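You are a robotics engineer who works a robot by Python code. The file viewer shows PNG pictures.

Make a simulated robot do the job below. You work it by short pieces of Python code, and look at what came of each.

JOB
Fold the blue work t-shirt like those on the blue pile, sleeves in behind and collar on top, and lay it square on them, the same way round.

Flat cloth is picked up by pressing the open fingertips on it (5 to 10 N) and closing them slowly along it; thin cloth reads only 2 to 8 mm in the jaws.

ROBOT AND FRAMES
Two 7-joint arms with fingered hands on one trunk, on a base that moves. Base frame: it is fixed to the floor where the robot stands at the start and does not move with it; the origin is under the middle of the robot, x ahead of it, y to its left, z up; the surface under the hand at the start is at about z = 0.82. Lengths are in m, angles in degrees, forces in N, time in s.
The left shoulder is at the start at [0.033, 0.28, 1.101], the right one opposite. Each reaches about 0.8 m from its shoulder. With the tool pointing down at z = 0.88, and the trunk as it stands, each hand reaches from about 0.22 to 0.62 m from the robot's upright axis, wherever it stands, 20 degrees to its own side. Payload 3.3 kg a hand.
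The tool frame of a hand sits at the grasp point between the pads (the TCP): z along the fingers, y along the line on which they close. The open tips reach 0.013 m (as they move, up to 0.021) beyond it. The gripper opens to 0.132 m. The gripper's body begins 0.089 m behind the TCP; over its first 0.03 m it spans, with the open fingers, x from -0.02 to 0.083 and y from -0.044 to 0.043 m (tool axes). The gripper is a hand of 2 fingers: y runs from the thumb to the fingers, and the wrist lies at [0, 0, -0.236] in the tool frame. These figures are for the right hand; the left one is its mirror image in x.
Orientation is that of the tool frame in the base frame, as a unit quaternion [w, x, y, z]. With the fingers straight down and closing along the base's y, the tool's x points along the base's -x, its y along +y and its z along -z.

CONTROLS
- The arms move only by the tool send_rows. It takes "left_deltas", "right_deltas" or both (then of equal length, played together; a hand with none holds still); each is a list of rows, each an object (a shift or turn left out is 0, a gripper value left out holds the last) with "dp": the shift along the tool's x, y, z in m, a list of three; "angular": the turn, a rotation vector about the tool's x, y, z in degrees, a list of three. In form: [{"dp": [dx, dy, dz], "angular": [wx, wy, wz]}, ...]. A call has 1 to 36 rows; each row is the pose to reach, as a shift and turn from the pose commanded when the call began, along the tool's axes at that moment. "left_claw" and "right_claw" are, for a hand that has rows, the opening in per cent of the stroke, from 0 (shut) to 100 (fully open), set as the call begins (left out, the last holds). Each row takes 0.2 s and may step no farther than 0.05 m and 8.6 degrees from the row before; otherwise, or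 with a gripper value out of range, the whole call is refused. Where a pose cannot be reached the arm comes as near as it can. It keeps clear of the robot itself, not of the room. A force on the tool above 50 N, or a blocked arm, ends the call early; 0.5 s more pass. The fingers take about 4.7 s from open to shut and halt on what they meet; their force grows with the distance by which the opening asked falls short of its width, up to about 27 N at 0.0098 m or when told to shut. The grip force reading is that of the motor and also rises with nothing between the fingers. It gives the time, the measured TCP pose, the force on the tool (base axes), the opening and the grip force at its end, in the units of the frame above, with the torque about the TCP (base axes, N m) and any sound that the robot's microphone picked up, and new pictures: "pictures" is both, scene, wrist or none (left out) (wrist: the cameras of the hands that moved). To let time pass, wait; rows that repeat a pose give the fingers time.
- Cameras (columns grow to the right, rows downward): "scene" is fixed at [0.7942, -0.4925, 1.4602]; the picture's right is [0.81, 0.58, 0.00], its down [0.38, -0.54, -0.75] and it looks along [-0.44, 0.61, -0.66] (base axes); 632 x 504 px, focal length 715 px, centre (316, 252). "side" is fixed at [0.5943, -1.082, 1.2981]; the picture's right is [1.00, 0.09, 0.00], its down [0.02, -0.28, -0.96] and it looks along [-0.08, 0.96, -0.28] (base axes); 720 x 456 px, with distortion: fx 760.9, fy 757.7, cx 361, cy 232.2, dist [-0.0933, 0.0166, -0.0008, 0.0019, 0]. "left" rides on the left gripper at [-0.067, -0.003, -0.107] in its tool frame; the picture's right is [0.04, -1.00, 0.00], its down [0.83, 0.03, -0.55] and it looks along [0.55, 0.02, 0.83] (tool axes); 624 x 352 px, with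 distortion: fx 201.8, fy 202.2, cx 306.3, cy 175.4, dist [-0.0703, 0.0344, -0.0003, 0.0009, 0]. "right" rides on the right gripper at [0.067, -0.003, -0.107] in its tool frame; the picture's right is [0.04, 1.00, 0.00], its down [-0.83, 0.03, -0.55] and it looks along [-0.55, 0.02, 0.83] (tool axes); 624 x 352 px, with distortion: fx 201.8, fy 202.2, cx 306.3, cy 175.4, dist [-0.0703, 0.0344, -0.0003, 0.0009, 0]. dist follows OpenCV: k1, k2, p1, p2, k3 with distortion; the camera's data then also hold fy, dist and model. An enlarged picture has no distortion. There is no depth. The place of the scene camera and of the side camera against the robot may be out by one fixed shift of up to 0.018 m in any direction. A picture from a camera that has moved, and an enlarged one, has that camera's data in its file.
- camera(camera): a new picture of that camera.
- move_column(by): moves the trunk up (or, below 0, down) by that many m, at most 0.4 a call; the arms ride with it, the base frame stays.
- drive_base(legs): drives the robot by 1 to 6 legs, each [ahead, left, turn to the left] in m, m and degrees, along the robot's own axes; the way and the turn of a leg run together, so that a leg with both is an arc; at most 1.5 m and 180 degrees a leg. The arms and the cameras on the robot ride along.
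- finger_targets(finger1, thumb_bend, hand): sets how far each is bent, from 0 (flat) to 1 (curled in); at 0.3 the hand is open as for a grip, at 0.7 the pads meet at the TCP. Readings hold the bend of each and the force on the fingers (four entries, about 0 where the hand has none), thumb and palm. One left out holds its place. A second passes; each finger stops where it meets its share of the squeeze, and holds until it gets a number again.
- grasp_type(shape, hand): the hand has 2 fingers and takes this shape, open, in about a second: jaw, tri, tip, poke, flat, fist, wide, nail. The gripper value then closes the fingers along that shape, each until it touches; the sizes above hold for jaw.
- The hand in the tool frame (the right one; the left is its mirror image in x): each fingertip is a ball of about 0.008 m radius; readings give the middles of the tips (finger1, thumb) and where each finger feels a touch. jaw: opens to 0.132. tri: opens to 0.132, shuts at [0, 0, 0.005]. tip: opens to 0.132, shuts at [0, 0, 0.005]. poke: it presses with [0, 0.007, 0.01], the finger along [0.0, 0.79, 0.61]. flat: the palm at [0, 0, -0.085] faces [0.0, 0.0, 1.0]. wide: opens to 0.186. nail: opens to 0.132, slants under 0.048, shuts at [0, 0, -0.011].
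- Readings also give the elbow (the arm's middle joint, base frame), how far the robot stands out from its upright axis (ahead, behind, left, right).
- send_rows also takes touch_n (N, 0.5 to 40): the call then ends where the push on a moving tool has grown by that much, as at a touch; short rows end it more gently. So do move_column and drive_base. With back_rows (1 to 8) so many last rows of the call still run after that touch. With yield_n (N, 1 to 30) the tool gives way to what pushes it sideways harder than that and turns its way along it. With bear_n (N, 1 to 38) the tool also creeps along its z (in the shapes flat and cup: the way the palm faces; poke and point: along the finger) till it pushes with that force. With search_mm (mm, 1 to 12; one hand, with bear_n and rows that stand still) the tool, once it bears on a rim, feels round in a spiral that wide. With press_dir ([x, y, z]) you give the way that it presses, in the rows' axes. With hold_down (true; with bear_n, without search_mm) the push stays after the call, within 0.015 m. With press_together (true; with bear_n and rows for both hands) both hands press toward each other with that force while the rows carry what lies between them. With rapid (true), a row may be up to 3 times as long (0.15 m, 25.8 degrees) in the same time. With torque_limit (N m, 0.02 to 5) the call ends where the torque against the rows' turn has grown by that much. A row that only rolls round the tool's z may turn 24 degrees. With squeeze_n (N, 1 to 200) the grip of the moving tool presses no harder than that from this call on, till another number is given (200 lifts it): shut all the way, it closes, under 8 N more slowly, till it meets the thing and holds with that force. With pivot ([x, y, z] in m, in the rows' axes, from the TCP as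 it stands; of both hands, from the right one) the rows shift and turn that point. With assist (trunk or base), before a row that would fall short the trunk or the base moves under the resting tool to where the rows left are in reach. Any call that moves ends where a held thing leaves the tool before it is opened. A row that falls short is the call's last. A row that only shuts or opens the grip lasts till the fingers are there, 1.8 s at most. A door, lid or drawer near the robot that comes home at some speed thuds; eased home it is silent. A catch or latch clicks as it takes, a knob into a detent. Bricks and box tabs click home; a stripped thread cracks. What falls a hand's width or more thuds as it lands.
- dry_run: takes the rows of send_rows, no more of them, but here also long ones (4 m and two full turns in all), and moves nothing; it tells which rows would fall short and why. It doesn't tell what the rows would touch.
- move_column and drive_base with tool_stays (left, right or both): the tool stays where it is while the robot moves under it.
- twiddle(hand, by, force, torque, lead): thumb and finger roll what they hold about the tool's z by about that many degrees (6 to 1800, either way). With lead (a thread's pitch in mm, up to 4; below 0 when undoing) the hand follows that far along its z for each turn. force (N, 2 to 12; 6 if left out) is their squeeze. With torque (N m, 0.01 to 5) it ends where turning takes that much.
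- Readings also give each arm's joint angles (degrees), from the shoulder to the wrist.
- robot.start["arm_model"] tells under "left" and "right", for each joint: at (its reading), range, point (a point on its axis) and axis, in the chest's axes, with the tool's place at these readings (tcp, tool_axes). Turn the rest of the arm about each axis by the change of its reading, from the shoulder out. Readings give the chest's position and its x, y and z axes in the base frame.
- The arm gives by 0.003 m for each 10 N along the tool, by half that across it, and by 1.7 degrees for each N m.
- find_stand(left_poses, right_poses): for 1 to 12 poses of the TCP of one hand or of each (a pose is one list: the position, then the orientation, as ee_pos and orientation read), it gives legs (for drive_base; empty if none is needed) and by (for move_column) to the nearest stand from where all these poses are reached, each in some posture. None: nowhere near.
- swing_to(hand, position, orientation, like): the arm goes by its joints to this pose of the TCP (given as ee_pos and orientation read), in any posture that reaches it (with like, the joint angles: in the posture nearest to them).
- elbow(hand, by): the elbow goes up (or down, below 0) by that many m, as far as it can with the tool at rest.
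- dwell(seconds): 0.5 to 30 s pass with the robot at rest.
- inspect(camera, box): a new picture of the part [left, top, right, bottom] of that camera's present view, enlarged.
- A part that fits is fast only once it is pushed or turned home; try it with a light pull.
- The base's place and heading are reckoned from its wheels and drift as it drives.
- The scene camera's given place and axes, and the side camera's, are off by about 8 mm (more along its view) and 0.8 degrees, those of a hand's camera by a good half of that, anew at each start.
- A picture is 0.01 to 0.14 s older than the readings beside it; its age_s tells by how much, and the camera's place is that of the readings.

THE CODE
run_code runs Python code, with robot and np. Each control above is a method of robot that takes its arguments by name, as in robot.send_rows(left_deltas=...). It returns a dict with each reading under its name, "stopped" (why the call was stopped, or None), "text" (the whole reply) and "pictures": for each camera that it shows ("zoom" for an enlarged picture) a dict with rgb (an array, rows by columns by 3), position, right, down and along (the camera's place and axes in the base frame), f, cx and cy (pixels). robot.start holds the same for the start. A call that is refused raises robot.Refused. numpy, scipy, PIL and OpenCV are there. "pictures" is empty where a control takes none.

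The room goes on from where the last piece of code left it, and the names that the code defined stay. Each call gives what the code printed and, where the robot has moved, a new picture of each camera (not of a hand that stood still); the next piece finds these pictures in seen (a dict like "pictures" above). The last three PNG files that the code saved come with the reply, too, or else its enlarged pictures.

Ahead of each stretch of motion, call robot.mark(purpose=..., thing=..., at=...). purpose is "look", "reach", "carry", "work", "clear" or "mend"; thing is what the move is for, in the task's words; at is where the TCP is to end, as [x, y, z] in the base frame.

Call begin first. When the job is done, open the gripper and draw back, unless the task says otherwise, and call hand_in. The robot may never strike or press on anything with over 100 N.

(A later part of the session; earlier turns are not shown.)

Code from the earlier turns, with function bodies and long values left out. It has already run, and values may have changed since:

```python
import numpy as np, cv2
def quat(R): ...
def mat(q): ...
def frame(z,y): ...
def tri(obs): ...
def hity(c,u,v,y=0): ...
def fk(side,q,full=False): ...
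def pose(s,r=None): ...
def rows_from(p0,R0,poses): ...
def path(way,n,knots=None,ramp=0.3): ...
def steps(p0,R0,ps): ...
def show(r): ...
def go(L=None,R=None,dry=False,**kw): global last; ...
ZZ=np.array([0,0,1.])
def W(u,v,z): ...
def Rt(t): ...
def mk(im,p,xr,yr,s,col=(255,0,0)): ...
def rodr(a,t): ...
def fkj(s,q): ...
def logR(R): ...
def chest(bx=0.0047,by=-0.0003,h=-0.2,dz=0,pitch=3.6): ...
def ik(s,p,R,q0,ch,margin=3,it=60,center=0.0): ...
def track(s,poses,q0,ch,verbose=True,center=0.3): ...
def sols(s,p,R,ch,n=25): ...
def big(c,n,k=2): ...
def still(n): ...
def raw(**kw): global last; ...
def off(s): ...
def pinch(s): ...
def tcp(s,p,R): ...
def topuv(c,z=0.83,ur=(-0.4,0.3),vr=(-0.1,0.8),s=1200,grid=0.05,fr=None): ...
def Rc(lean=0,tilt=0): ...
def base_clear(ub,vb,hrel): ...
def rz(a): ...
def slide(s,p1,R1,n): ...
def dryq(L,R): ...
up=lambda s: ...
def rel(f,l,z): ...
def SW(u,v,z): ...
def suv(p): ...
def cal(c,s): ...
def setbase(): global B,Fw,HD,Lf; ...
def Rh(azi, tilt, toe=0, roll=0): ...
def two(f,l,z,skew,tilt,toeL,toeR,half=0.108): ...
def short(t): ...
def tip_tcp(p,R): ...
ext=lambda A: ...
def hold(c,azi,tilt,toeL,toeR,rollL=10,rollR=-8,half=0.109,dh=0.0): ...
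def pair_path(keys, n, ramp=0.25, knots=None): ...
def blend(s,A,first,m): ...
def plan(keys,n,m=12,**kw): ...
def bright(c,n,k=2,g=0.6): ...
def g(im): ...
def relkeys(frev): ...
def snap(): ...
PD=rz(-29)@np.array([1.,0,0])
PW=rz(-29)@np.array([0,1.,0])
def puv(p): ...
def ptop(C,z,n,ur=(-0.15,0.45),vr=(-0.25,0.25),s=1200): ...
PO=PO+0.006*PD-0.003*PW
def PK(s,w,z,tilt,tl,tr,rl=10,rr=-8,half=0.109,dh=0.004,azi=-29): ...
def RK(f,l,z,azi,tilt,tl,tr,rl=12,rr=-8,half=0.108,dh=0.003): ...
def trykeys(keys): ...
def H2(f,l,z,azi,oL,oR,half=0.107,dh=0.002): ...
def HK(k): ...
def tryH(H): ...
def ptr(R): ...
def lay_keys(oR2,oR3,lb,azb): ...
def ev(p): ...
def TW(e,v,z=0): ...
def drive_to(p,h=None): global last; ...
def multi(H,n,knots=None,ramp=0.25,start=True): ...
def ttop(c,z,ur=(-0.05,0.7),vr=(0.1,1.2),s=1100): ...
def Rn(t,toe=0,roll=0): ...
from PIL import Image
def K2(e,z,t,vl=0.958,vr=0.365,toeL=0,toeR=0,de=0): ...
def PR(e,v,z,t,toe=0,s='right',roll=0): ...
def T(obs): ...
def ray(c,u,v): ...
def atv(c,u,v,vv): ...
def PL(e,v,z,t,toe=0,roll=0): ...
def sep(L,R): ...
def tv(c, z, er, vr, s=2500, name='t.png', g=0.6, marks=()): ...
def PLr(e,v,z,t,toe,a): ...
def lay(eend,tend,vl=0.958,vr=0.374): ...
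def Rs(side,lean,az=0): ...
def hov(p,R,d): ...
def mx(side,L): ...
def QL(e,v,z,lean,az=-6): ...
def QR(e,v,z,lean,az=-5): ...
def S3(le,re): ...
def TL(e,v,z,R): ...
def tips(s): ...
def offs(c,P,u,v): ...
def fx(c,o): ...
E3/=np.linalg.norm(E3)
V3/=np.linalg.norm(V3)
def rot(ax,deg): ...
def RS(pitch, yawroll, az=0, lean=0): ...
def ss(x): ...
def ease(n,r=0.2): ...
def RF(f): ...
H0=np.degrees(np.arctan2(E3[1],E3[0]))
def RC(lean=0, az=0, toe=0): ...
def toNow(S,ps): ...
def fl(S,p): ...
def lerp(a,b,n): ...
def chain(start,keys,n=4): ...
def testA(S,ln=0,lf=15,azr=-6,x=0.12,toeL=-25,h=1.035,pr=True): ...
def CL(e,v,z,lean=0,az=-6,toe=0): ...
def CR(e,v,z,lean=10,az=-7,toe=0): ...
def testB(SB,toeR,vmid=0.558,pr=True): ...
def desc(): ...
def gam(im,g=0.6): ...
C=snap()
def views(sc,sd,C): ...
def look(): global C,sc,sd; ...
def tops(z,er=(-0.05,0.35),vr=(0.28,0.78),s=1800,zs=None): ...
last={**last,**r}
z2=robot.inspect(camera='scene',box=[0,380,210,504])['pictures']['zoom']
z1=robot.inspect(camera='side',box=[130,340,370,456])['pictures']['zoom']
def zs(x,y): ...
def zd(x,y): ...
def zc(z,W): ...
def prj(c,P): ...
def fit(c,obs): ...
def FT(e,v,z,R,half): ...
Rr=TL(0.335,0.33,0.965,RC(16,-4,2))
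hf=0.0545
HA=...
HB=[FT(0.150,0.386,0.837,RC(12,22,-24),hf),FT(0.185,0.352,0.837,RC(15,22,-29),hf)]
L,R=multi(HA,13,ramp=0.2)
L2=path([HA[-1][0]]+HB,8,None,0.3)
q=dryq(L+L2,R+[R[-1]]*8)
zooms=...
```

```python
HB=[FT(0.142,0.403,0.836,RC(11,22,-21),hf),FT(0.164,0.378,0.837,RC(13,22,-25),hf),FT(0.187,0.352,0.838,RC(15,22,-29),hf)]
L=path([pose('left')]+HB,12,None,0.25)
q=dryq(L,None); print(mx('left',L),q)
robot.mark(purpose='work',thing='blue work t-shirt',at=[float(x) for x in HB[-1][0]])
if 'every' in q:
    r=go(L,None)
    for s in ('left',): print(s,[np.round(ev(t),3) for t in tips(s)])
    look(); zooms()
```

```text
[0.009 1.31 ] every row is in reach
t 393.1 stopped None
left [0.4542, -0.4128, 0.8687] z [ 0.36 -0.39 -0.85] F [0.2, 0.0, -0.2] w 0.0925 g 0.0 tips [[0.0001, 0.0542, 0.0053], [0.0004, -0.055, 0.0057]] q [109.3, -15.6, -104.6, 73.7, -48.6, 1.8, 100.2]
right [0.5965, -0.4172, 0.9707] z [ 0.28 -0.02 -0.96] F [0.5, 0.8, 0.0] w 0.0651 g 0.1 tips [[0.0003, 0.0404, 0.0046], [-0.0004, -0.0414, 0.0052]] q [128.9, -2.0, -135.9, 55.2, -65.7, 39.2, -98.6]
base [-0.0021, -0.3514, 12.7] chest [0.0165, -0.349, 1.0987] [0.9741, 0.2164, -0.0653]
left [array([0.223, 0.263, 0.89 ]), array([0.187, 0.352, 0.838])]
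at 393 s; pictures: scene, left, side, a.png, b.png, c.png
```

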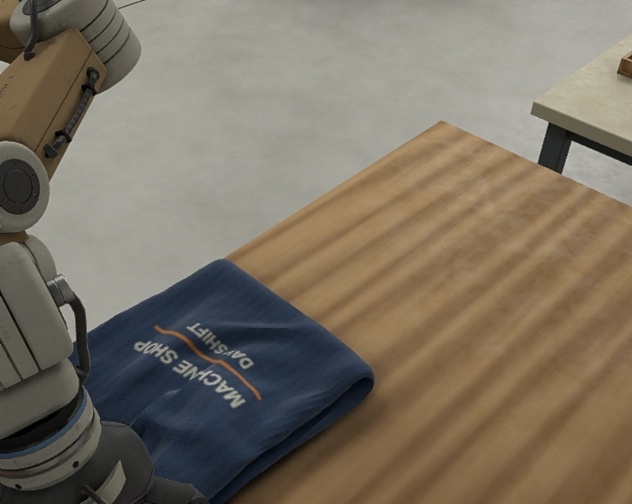

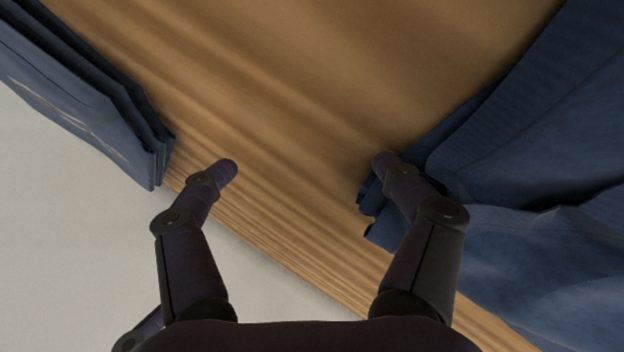

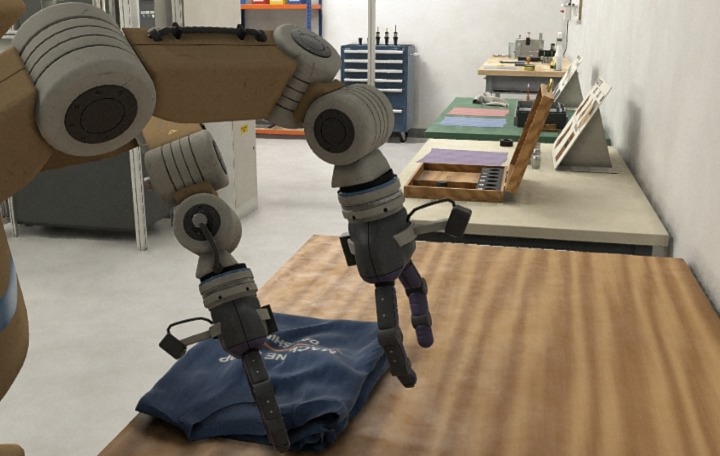

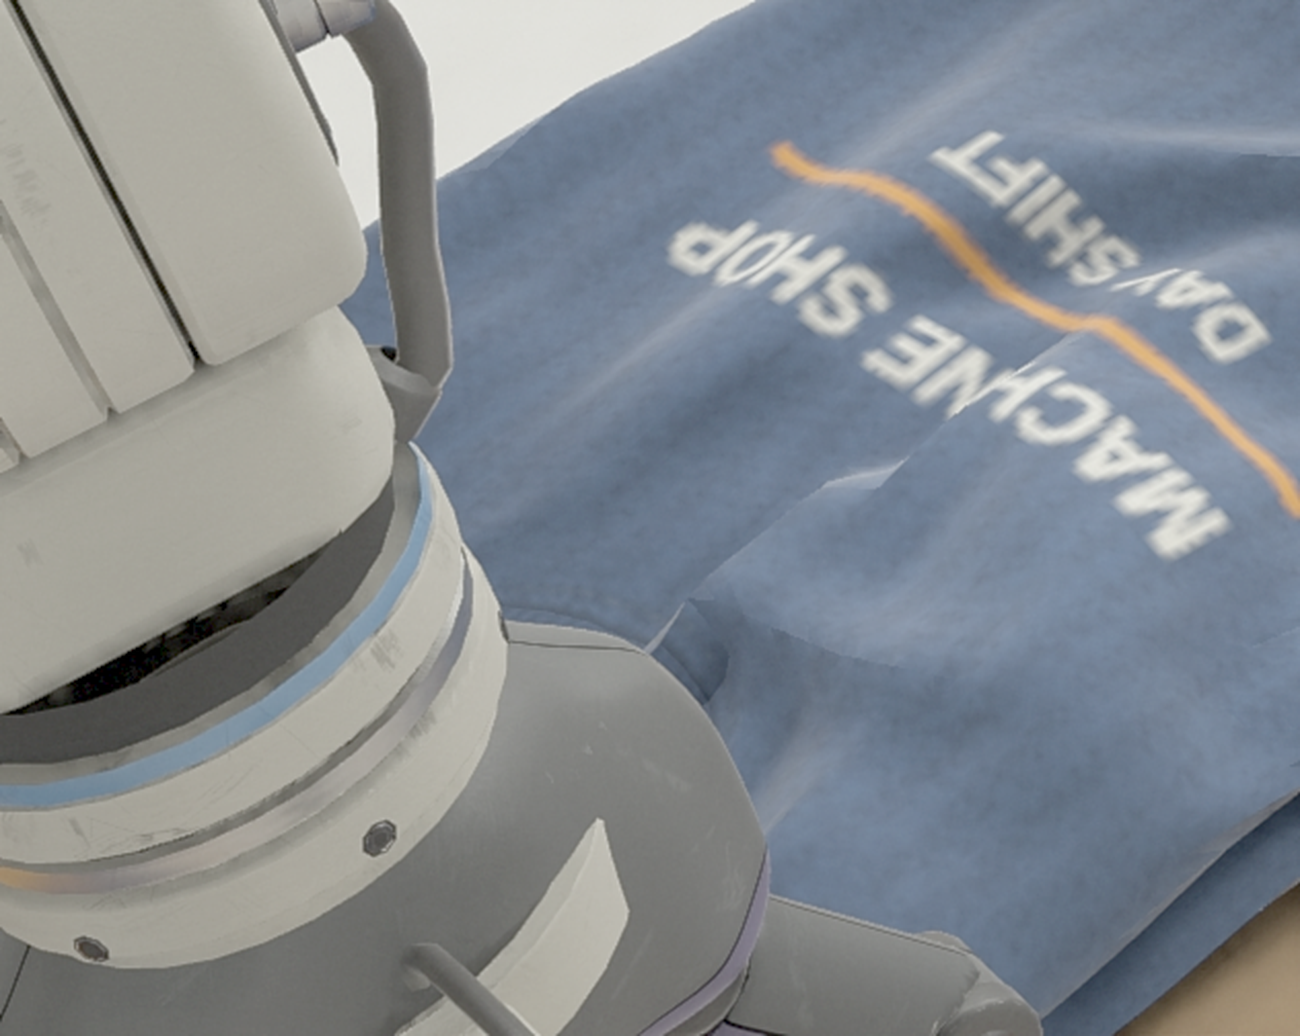

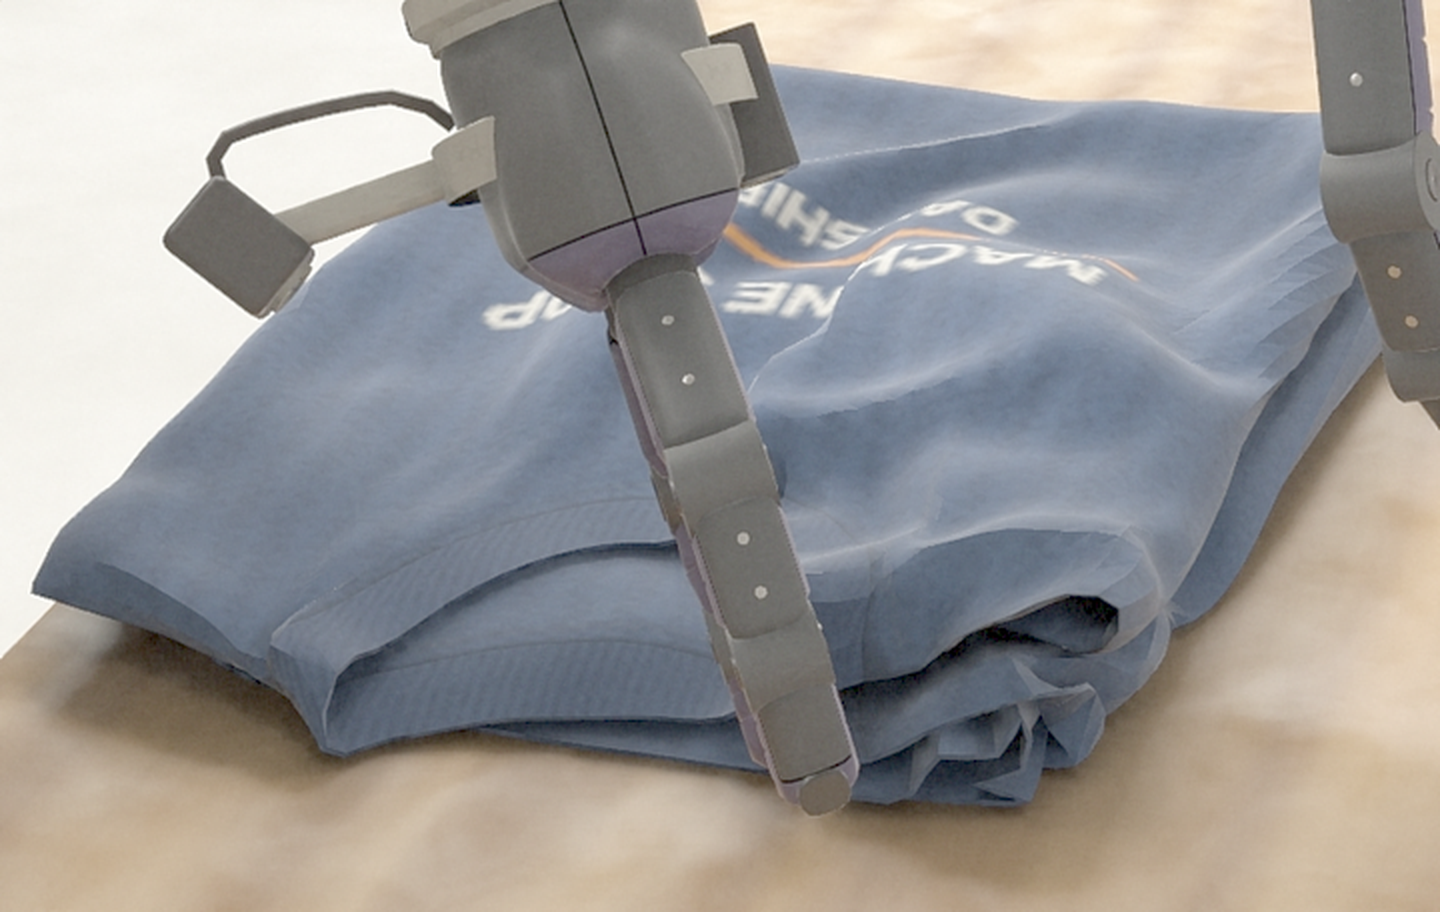

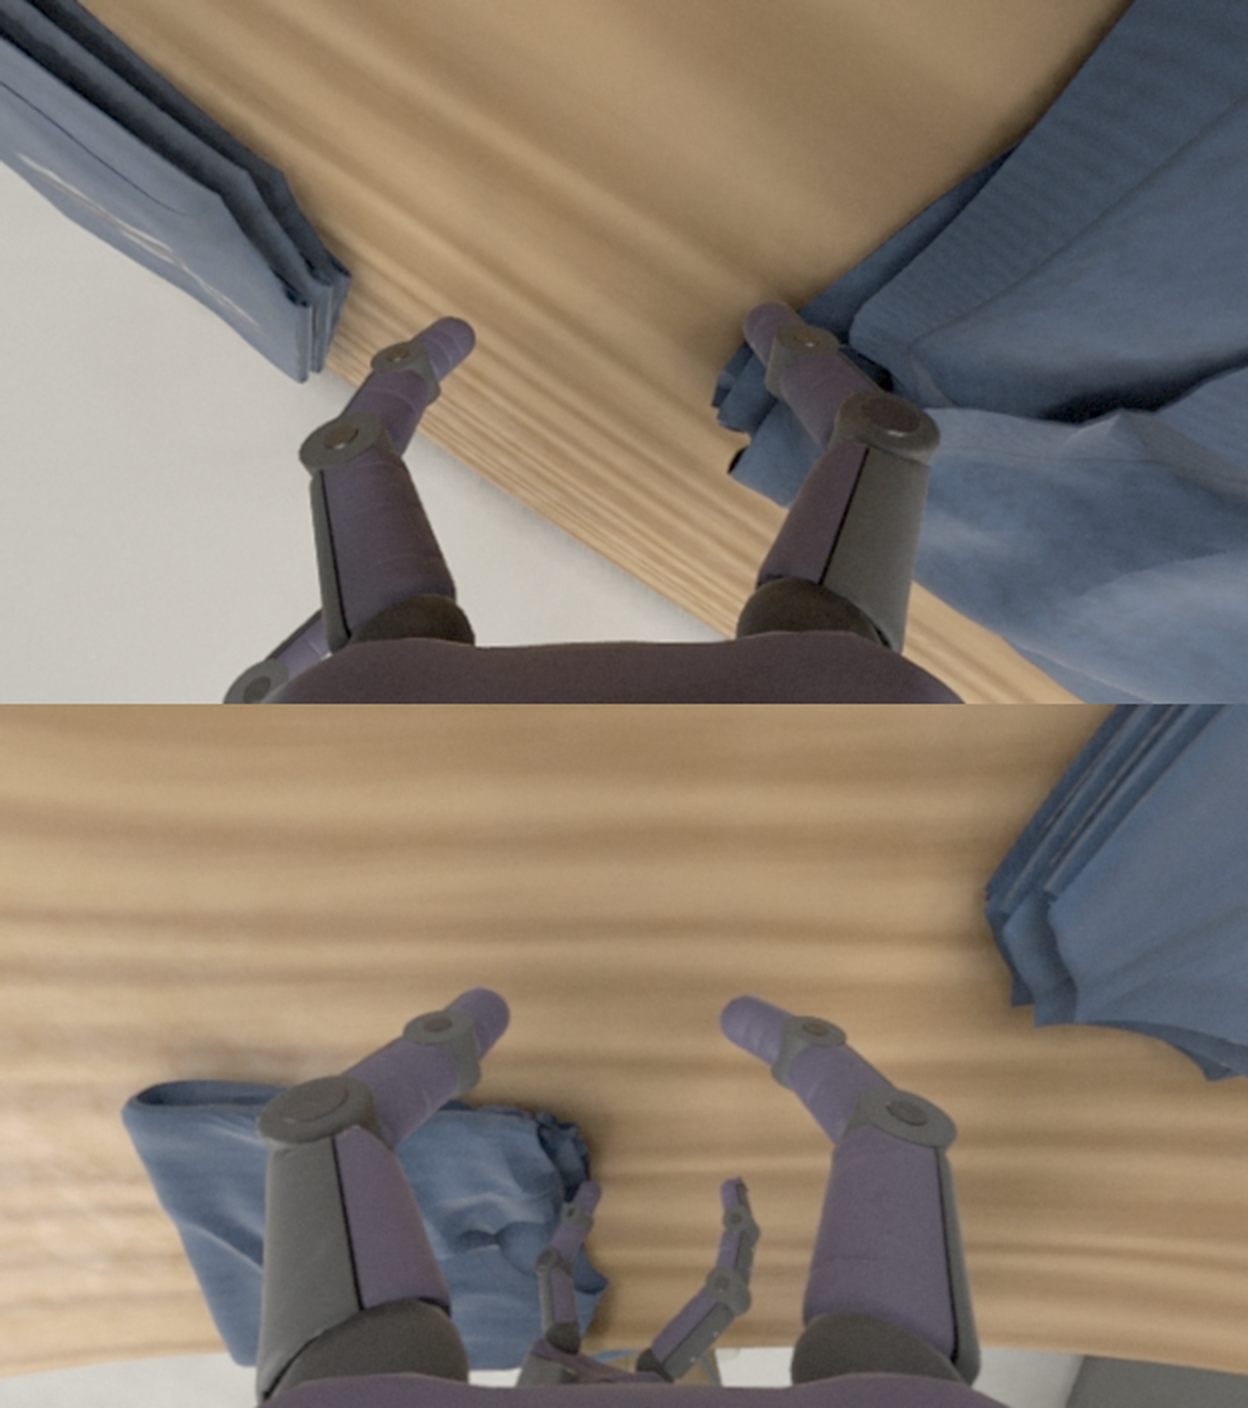

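```python
HA=[(TL(0.17,0.325,0.905,RC(12,16,-25)),TL(0.335,0.33,0.962,RC(16,-4,2))),
    (TL(0.085,0.385,0.92,RC(5,4,-14)),TL(0.285,0.365,0.945,RC(13,-4,5))),
    (TL(0.040,0.425,0.905,RC(0,-4,-4)),TL(0.222,0.415,0.915,RC(10,-4,7)))]
L,R=multi(HA,14,ramp=0.25)
q=dryq(L,R); print(mx('left',L),mx('right',R),q)
robot.mark(purpose='reach',thing='blue work t-shirt',at=[float(x) for x in HA[-1][0][0]])
if 'every' in q:
    r=go(L,R,left_claw=50,right_claw=50)
    look(); zooms()
```

```text
[0.023 3.973] [0.021 0.906] every row is in reach
t 396.3 stopped None
left [0.3093, -0.2739, 0.9102] z [-0.02 -0.07 -1.  ] F [0.2, 0.1, 0.0] w 0.0658 g 0.1 tips [[0.0001, 0.0397, 0.0068], [-0.0002, -0.0422, 0.0059]] q [127.4, -3.7, -103.0, 98.9, -64.4, 31.5, 82.7]
right [0.4867, -0.3104, 0.9188] z [ 0.2   0.08 -0.98] F [-0.2, 0.0, 0.2] w 0.0651 g 0.1 tips [[0.0003, 0.0404, 0.0046], [-0.0004, -0.0414, 0.0052]] q [124.5, -2.8, -114.8, 74.6, -67.7, 25.1, -75.9]
base [-0.0021, -0.3514, 12.7] chest [0.016, -0.3483, 1.0987] [0.9742, 0.2163, -0.0649]
at 396 s; pictures: scene, right, left, side, a.png, b.png, c.png
```

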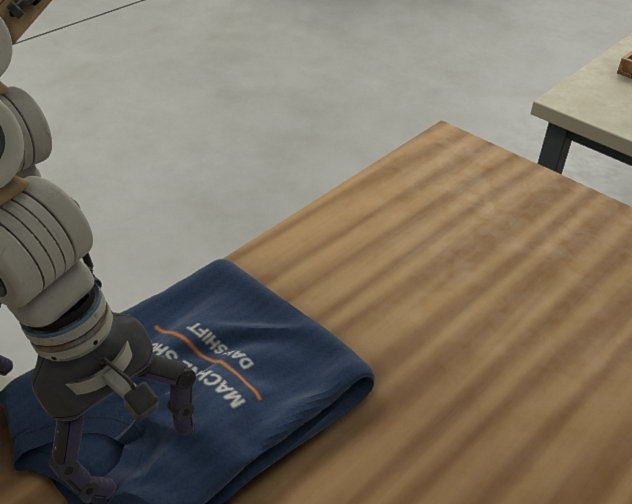

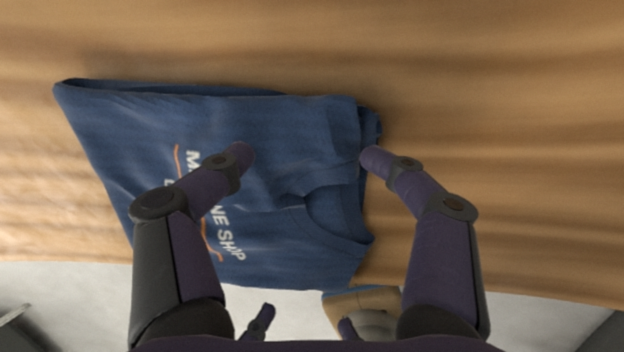

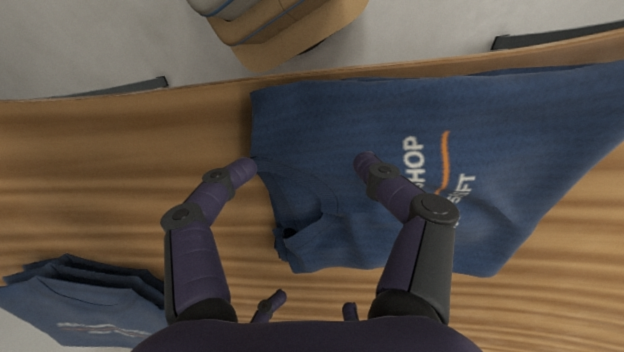

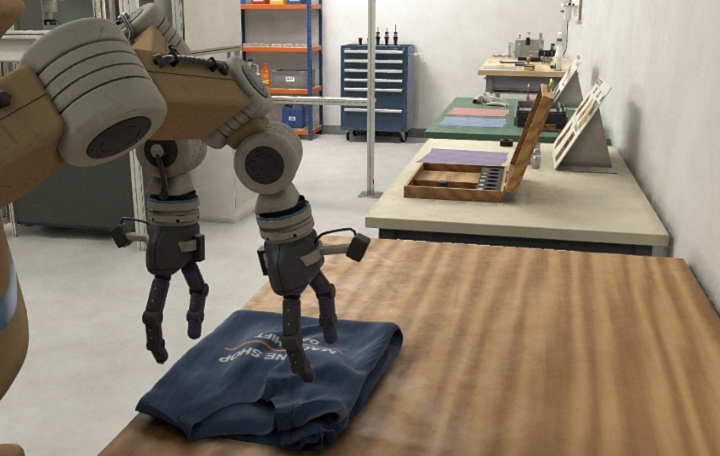

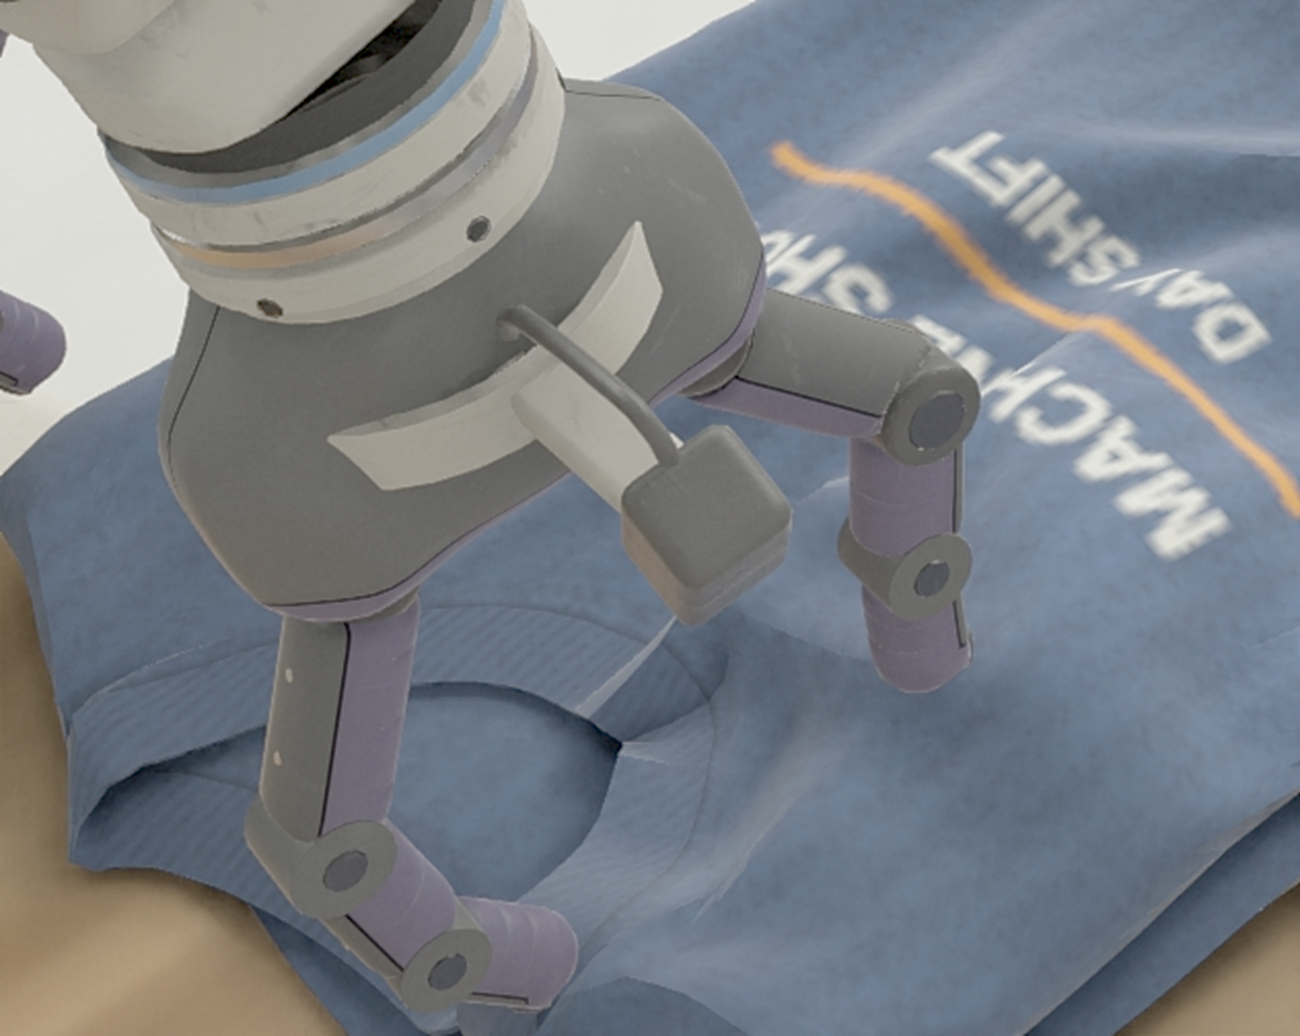

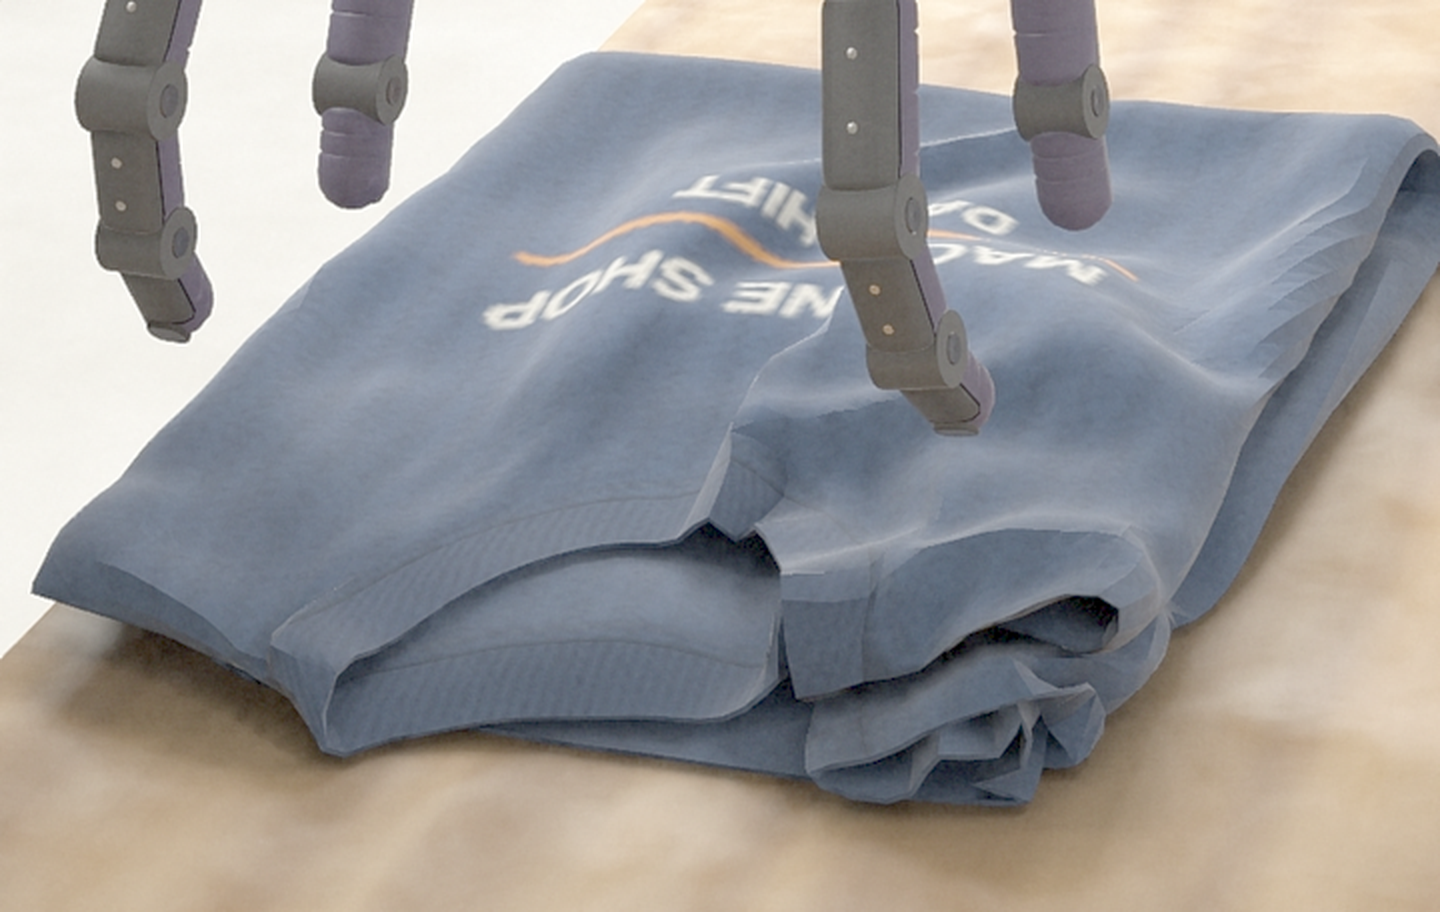

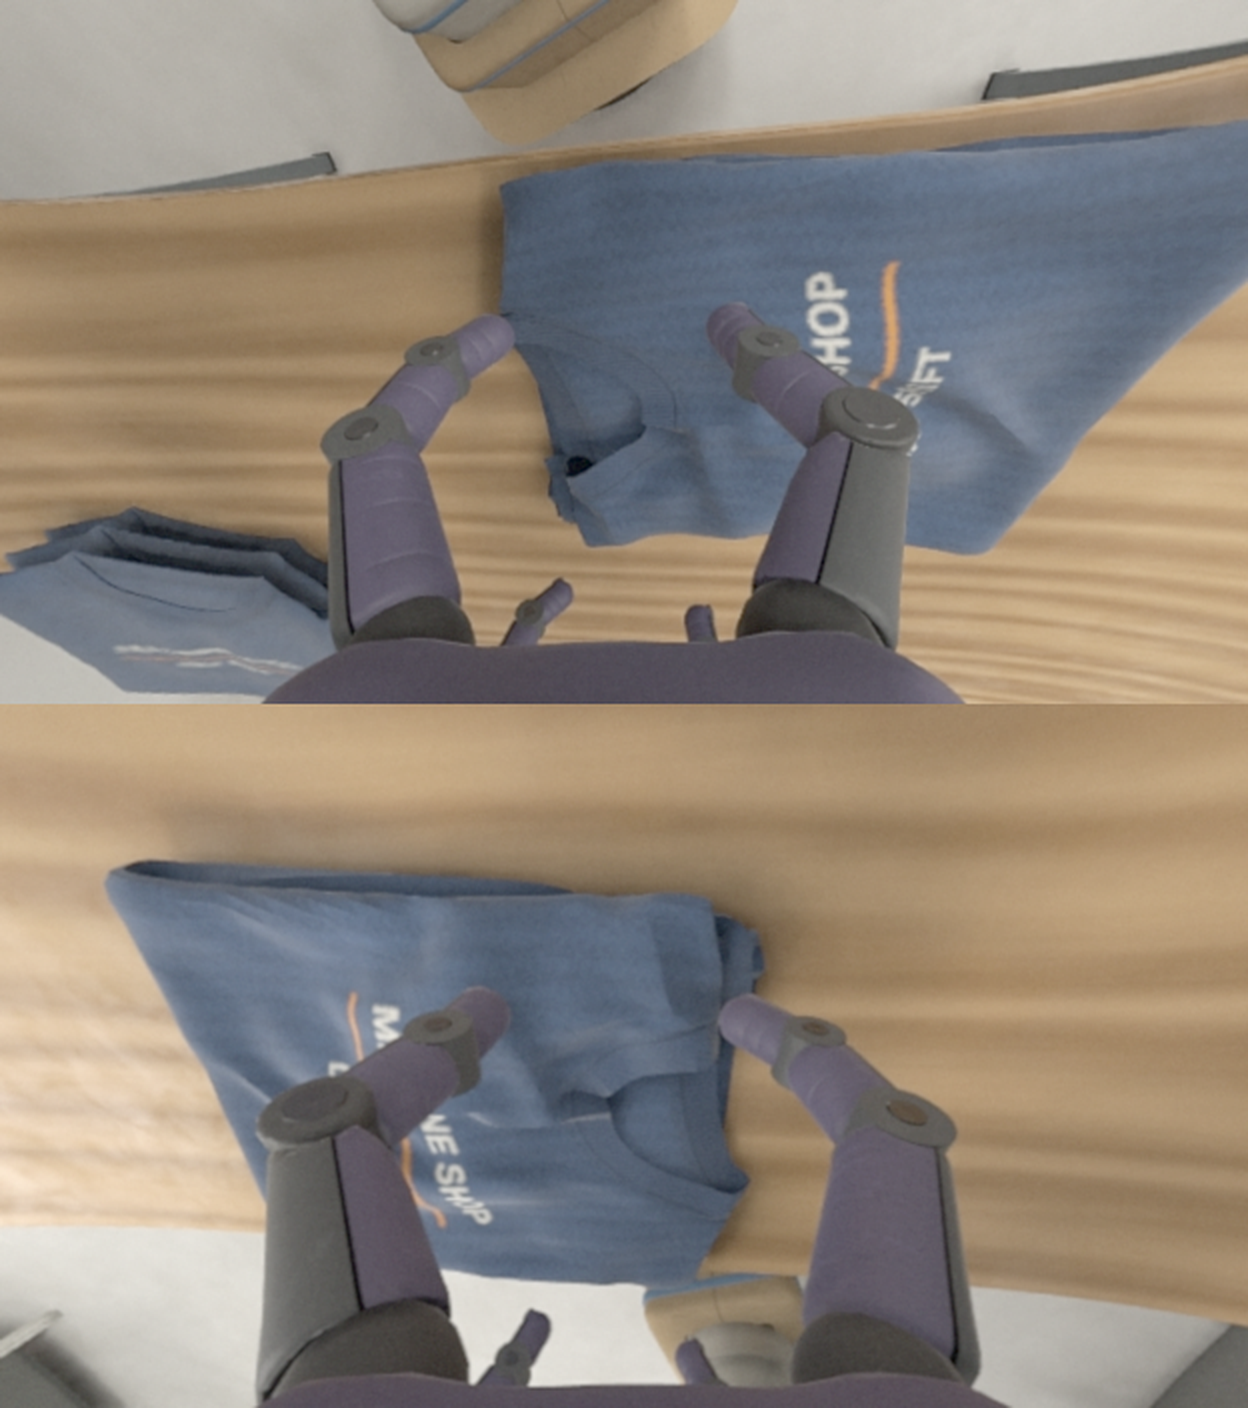

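```python
a=tv(C['left'],0.842,(-0.04,0.32),(0.30,0.73),s=2200,name='a.png'); b=tv(C['right'],0.842,(-0.04,0.32),(0.30,0.73),s=2200,name='a.png')
Image.fromarray(np.hstack([a,b])).save('a.png')
zr=robot.inspect(camera='right',box=[280,80,400,300])['pictures']['zoom']
Image.fromarray(gam(zr['rgb'],0.5)).save('b.png'); print(zr['rgb'].shape)
z1=robot.inspect(camera='side',box=[240,385,360,456])['pictures']['zoom']
Image.fromarray(gam(z1['rgb'],0.42)).resize((1440,int(1440*z1['rgb'].shape[0]/z1['rgb'].shape[1])),Image.LANCZOS).save('c.png')
```

```text
(350, 624, 3)
at 396 s; pictures: a.png, b.png, c.png
```

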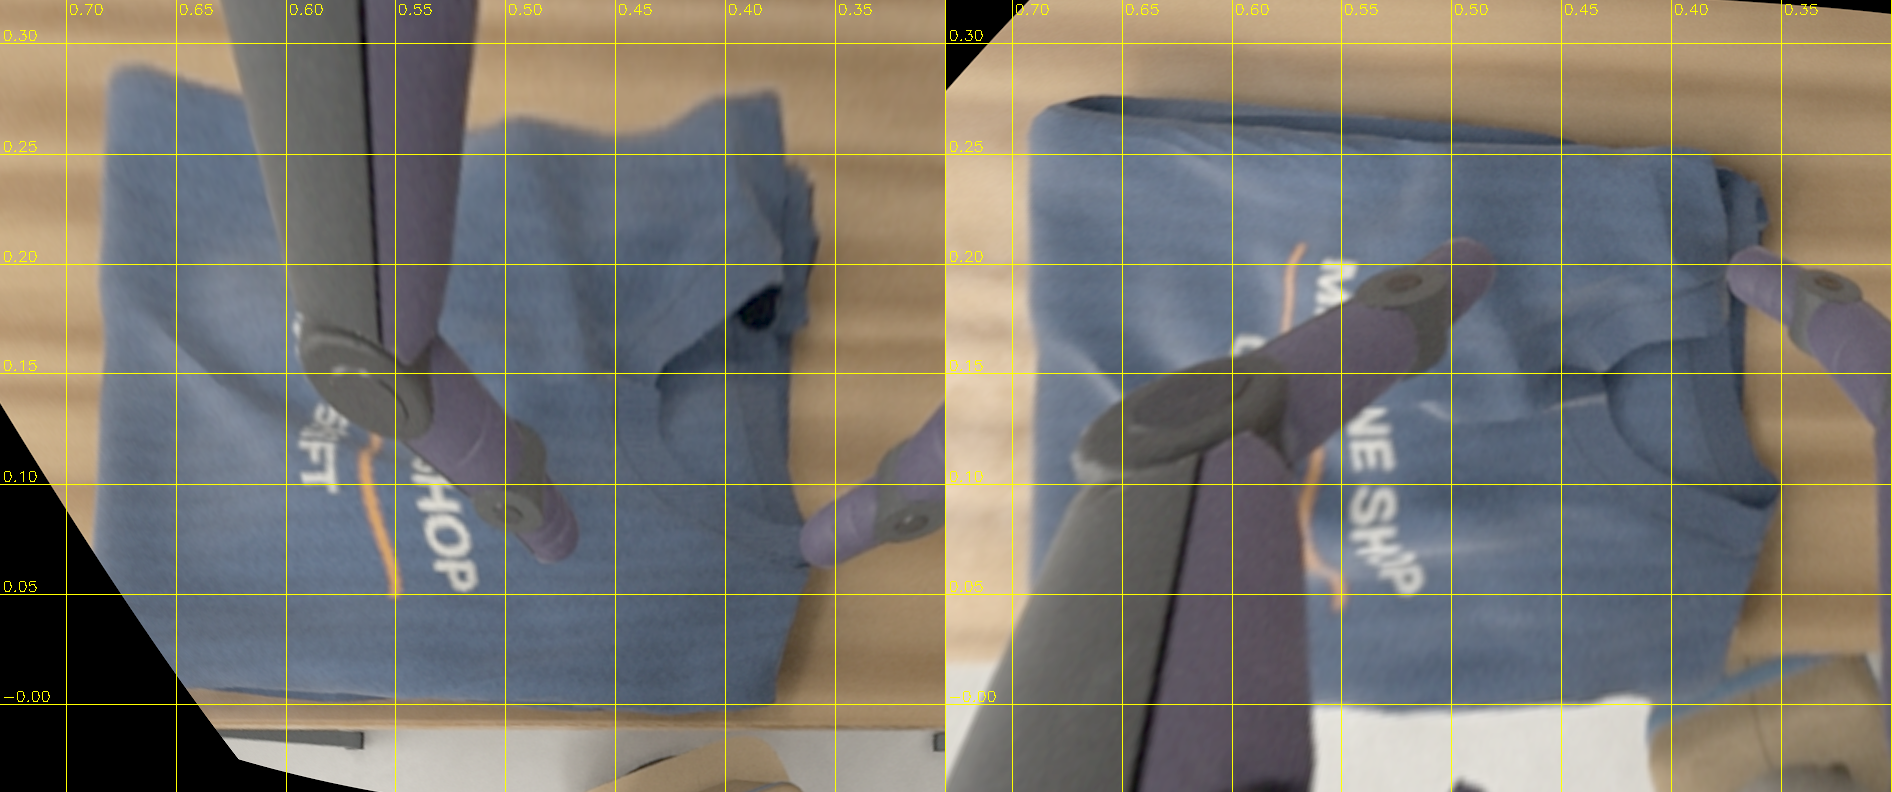

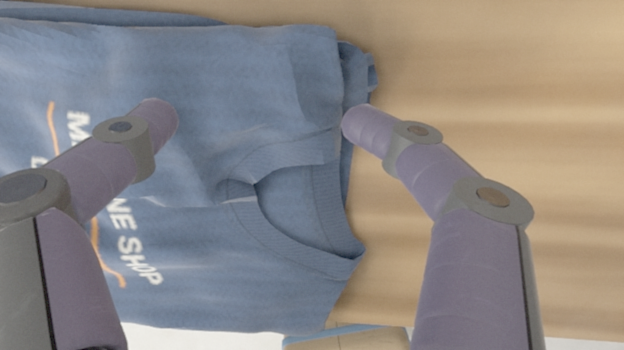

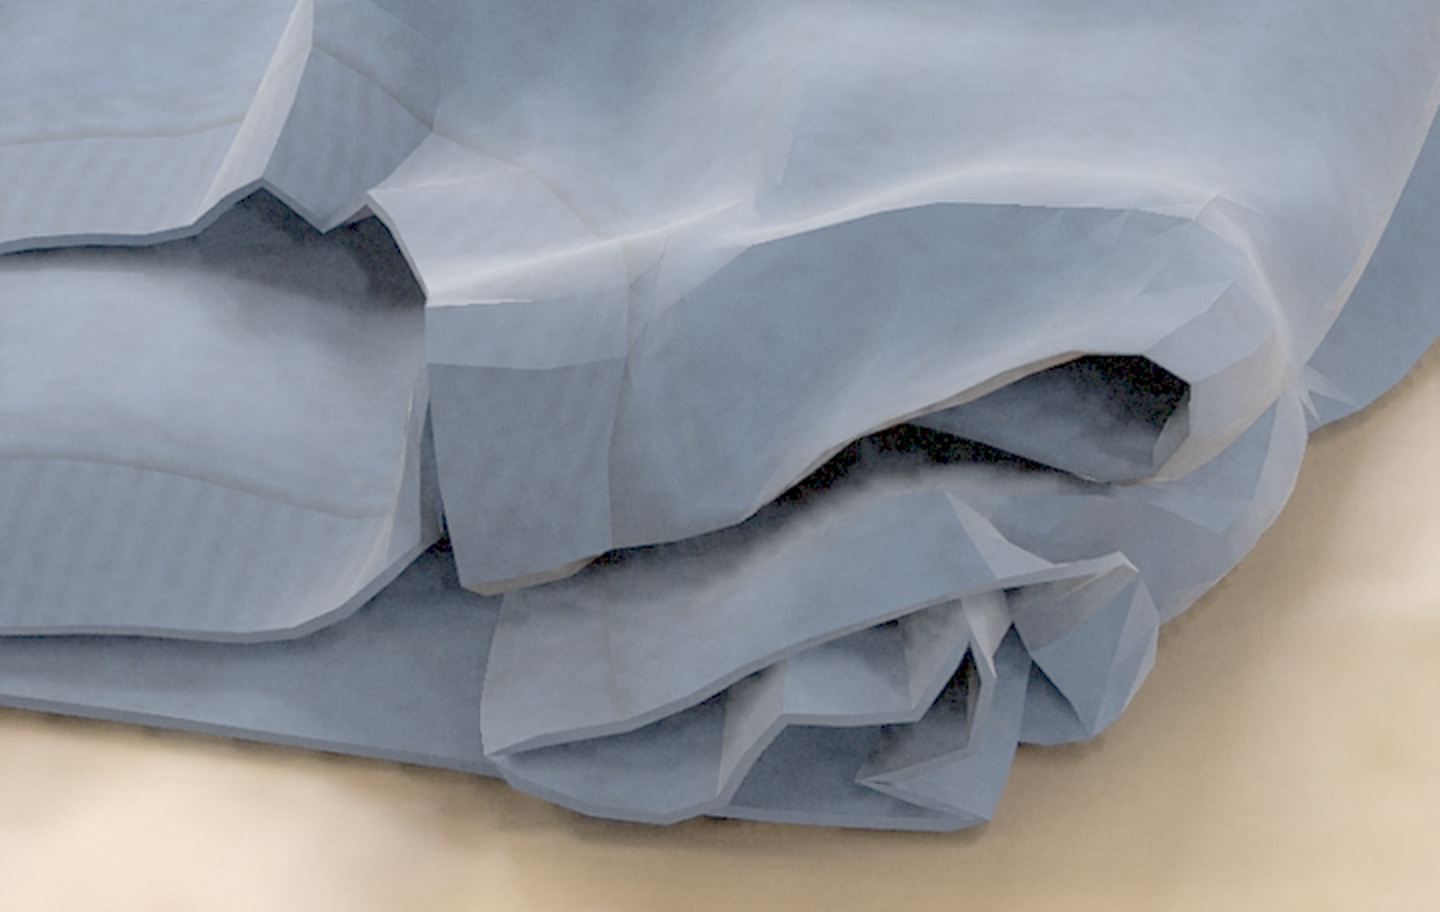

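```python
print(last['trunk travel left (down, up)'],last['stands out'])
for ln in (0,4,8):
    print(ln,dryq([TL(0.033,0.436,0.833,RC(0,-2,0))],[TL(0.218,0.433,0.833,RC(ln,-2,0))])[:160])
half=0.0925
def KP(c,az,tl,tr,ll,lr,hf=None,dz=0):
    # c: centre (base frame), az: rotation of the pair from the table axes; tl,tr toe(tilt), ll,lr lean
    hf=hf or half
    u=rz(az)@E3
    RL=RC(ll,az,tl);RR=RC(lr,az,tr)
    return (tip_tcp(c-hf*u-dz*ZZ,RL),tip_tcp(c+hf*u+dz*ZZ,RR))
SP=(*ev(np.array([0.0626,-0.6245,0]))[:2],-21-H0); print(SP)
azP=-29-(H0+90); print(azP)
def PP(s,w,z,t,ll,lr): return KP(PO+s*PD+w*PW+(z-PO[2])*ZZ,azP,t,t,ll,lr)
print(PO)
for key in [(.325,0,1.14,90,15,-30),(.325,0,1.09,90,15,-30),(.325,0,1.09,80,15,-30),(.325,0,1.09,70,12,-28),(.31,0,1.09,70,12,-28),(.27,0,1.05,58,10,-24),(.21,0,0.99,42,8,-20),(.15,0,0.92,22,3,-12),(.125,0,0.89,10,0,-10),(.06,0,0.885,0,0,-8)]:
    a,b=PP(*key); print(key,dryq([toNow(SP,a)],[toNow(SP,b)])[:260])
```

```text
[-0.381, 0.38] [0.54, 0.3, 0.34, 0.34]
0 right hand would fall short: row 1 (row 1: the arm would meet the robot's body; short by 0.017 m and 3.0 degrees; the last pose is in reach with the trunk moved
4 right hand would fall short: row 1 (row 1: the arm would meet the robot's body; short by 0.01 m and 1.0 degrees; the last pose is in reach with the trunk moved 
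8 every row is in reach
(np.float64(-0.1552), np.float64(0.0441), np.float64(-12.894206418043966))
-110.89420641804396
[ 0.50079329 -0.73753272  0.        ]
(0.325, 0, 1.14, 90, 15, -30) every row is in reach
(0.325, 0, 1.09, 90, 15, -30) every row is in reach
(0.325, 0, 1.09, 80, 15, -30) every row is in reach
(0.325, 0, 1.09, 70, 12, -28) every row is in reach
(0.31, 0, 1.09, 70, 12, -28) every row is in reach
(0.27, 0, 1.05, 58, 10, -24) every row is in reach
(0.21, 0, 0.99, 42, 8, -20) every row is in reach
(0.15, 0, 0.92, 22, 3, -12) every row is in reach
(0.125, 0, 0.89, 10, 0, -10) left hand would fall short: row 1 (row 1: joint 3 at its end (1 is at the shoulder); short by 0.007 m and 1.0 degrees; another posture of the arm reaches the last pose; w
(0.06, 0, 0.885, 0, 0, -8) every row is in reach
at 396 s; pictures: scene, side
```

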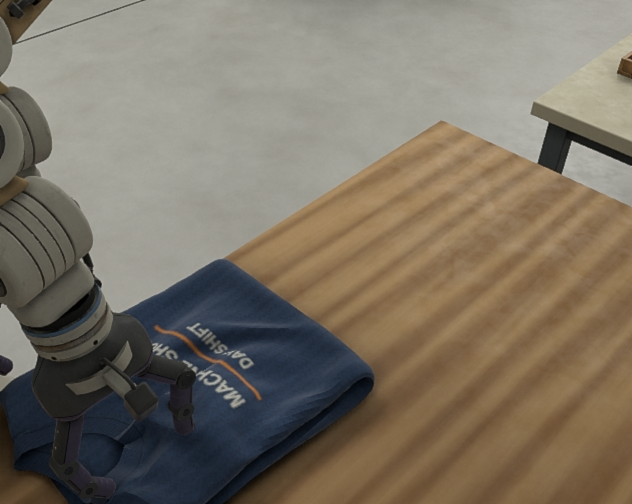

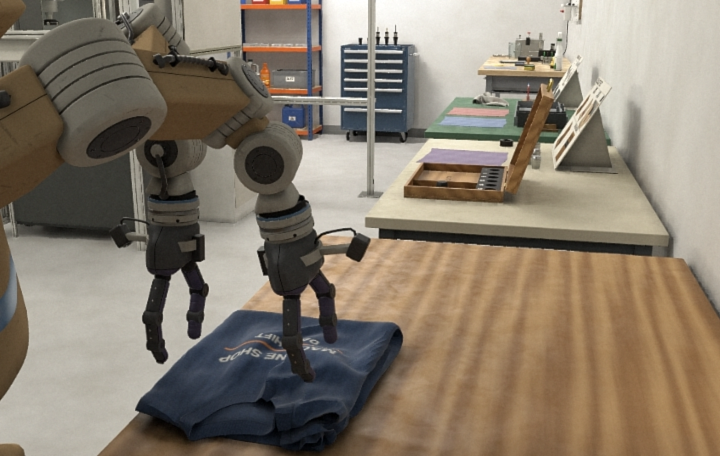

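```python
G=(TL(0.033,0.436,0.833,RC(0,-2,0)),TL(0.218,0.433,0.833,RC(8,-2,0)))
def LK(e,v,z,az,tl,tr,ll,lr): return KP(TW(e,v,z),az,tl,tr,ll,lr)
lift=[LK(0.128,0.44,0.90,-2,-1,7,0,8),LK(0.135,0.455,1.0,-4,0,16,0,8),LK(0.15,0.465,1.085,-12,8,25,2,6),LK(0.17,0.47,1.125,-40,25,34,6,-6),LK(0.181,0.472,1.14,-77.2,42,42,10,-20)]
lay=[PP(*k) for k in [(.17,0,1.14,58,11,-24),(.32,0,1.125,72,12,-28),(.32,0,1.09,70,12,-28),(.27,0,1.05,58,10,-24),(.21,0,0.99,42,8,-20),(.15,0,0.92,22,3,-12),(.125,0,0.89,12,0,-10),(.06,0,0.885,0,0,-8)]]
seq=[G]+lift+[(toNow(SP,a),toNow(SP,b)) for a,b in lay]
def chainq(seq,sub=2):
    Ls=[];Rs_=[];pl,pr=pose('left'),pose('right')
    for a,b in seq:
        Ls+=path([pl,a],sub,None,0.01);Rs_+=path([pr,b],sub,None,0.01);pl,pr=a,b
    t=robot.dry_run(left_deltas=rows_from(*pose('left'),Ls),right_deltas=rows_from(*pose('right'),Rs_))['text']
    return '\n'.join(x[:700] for x in t.split('\n') if 'fingertips' not in x)
print(chainq(seq))
```

```text
every row is in reach
at 396 s; pictures: scene, side
```

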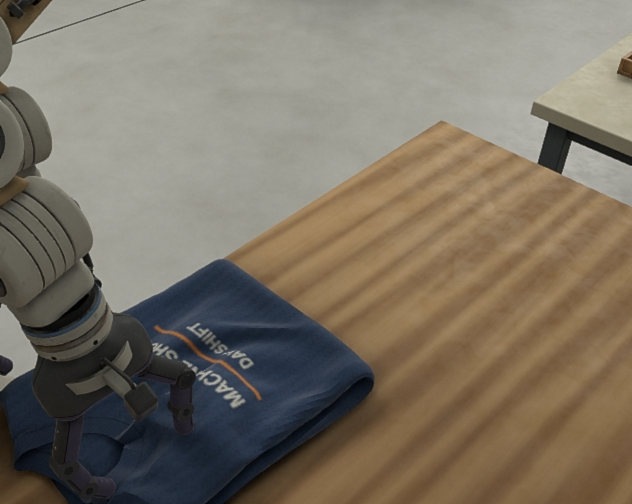

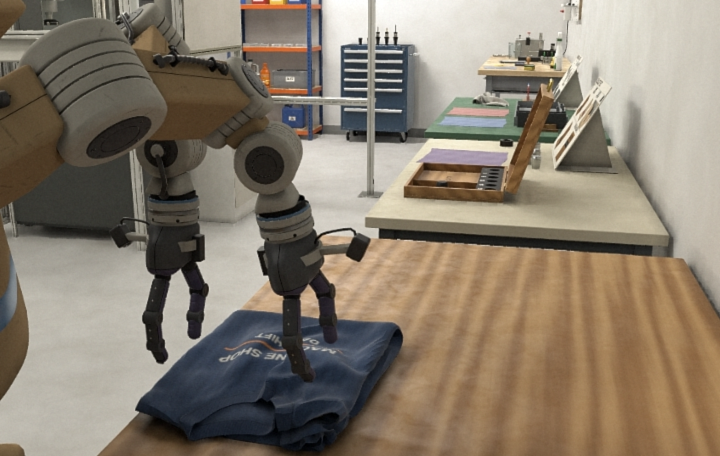

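```python
H=[(TL(0.034,0.435,0.870,RC(0,-2,-1)),TL(0.216,0.430,0.878,RC(8,-2,2))),
   (TL(0.033,0.436,0.845,RC(0,-2,0)),TL(0.216,0.433,0.850,RC(8,-2,0)))]
L,R=multi(H,7,ramp=0.3)
q=dryq(L,R); print(mx('left',L),mx('right',R),q)
robot.mark(purpose='reach',thing='blue work t-shirt',at=[float(x) for x in G[0][0]])
if 'every' in q:
    r=go(L,R)
    r=raw(left_deltas=still(6),right_deltas=still(6),bear_n=8)
    for s in ('left','right'): print(s,[np.round(ev(t),3) for t in tips(s)],last[s+'_finger forces'])
    look(); zooms()
```

```text
[0.011 1.091] [0.012 1.795] right hand would fall short: row 6, 7 (row 6: the arm would meet the robot's body; short by 0.005 m and 0.0 degrees; the last pose is in reach with the trunk moved by -0.
at 396 s; pictures: scene, side
```

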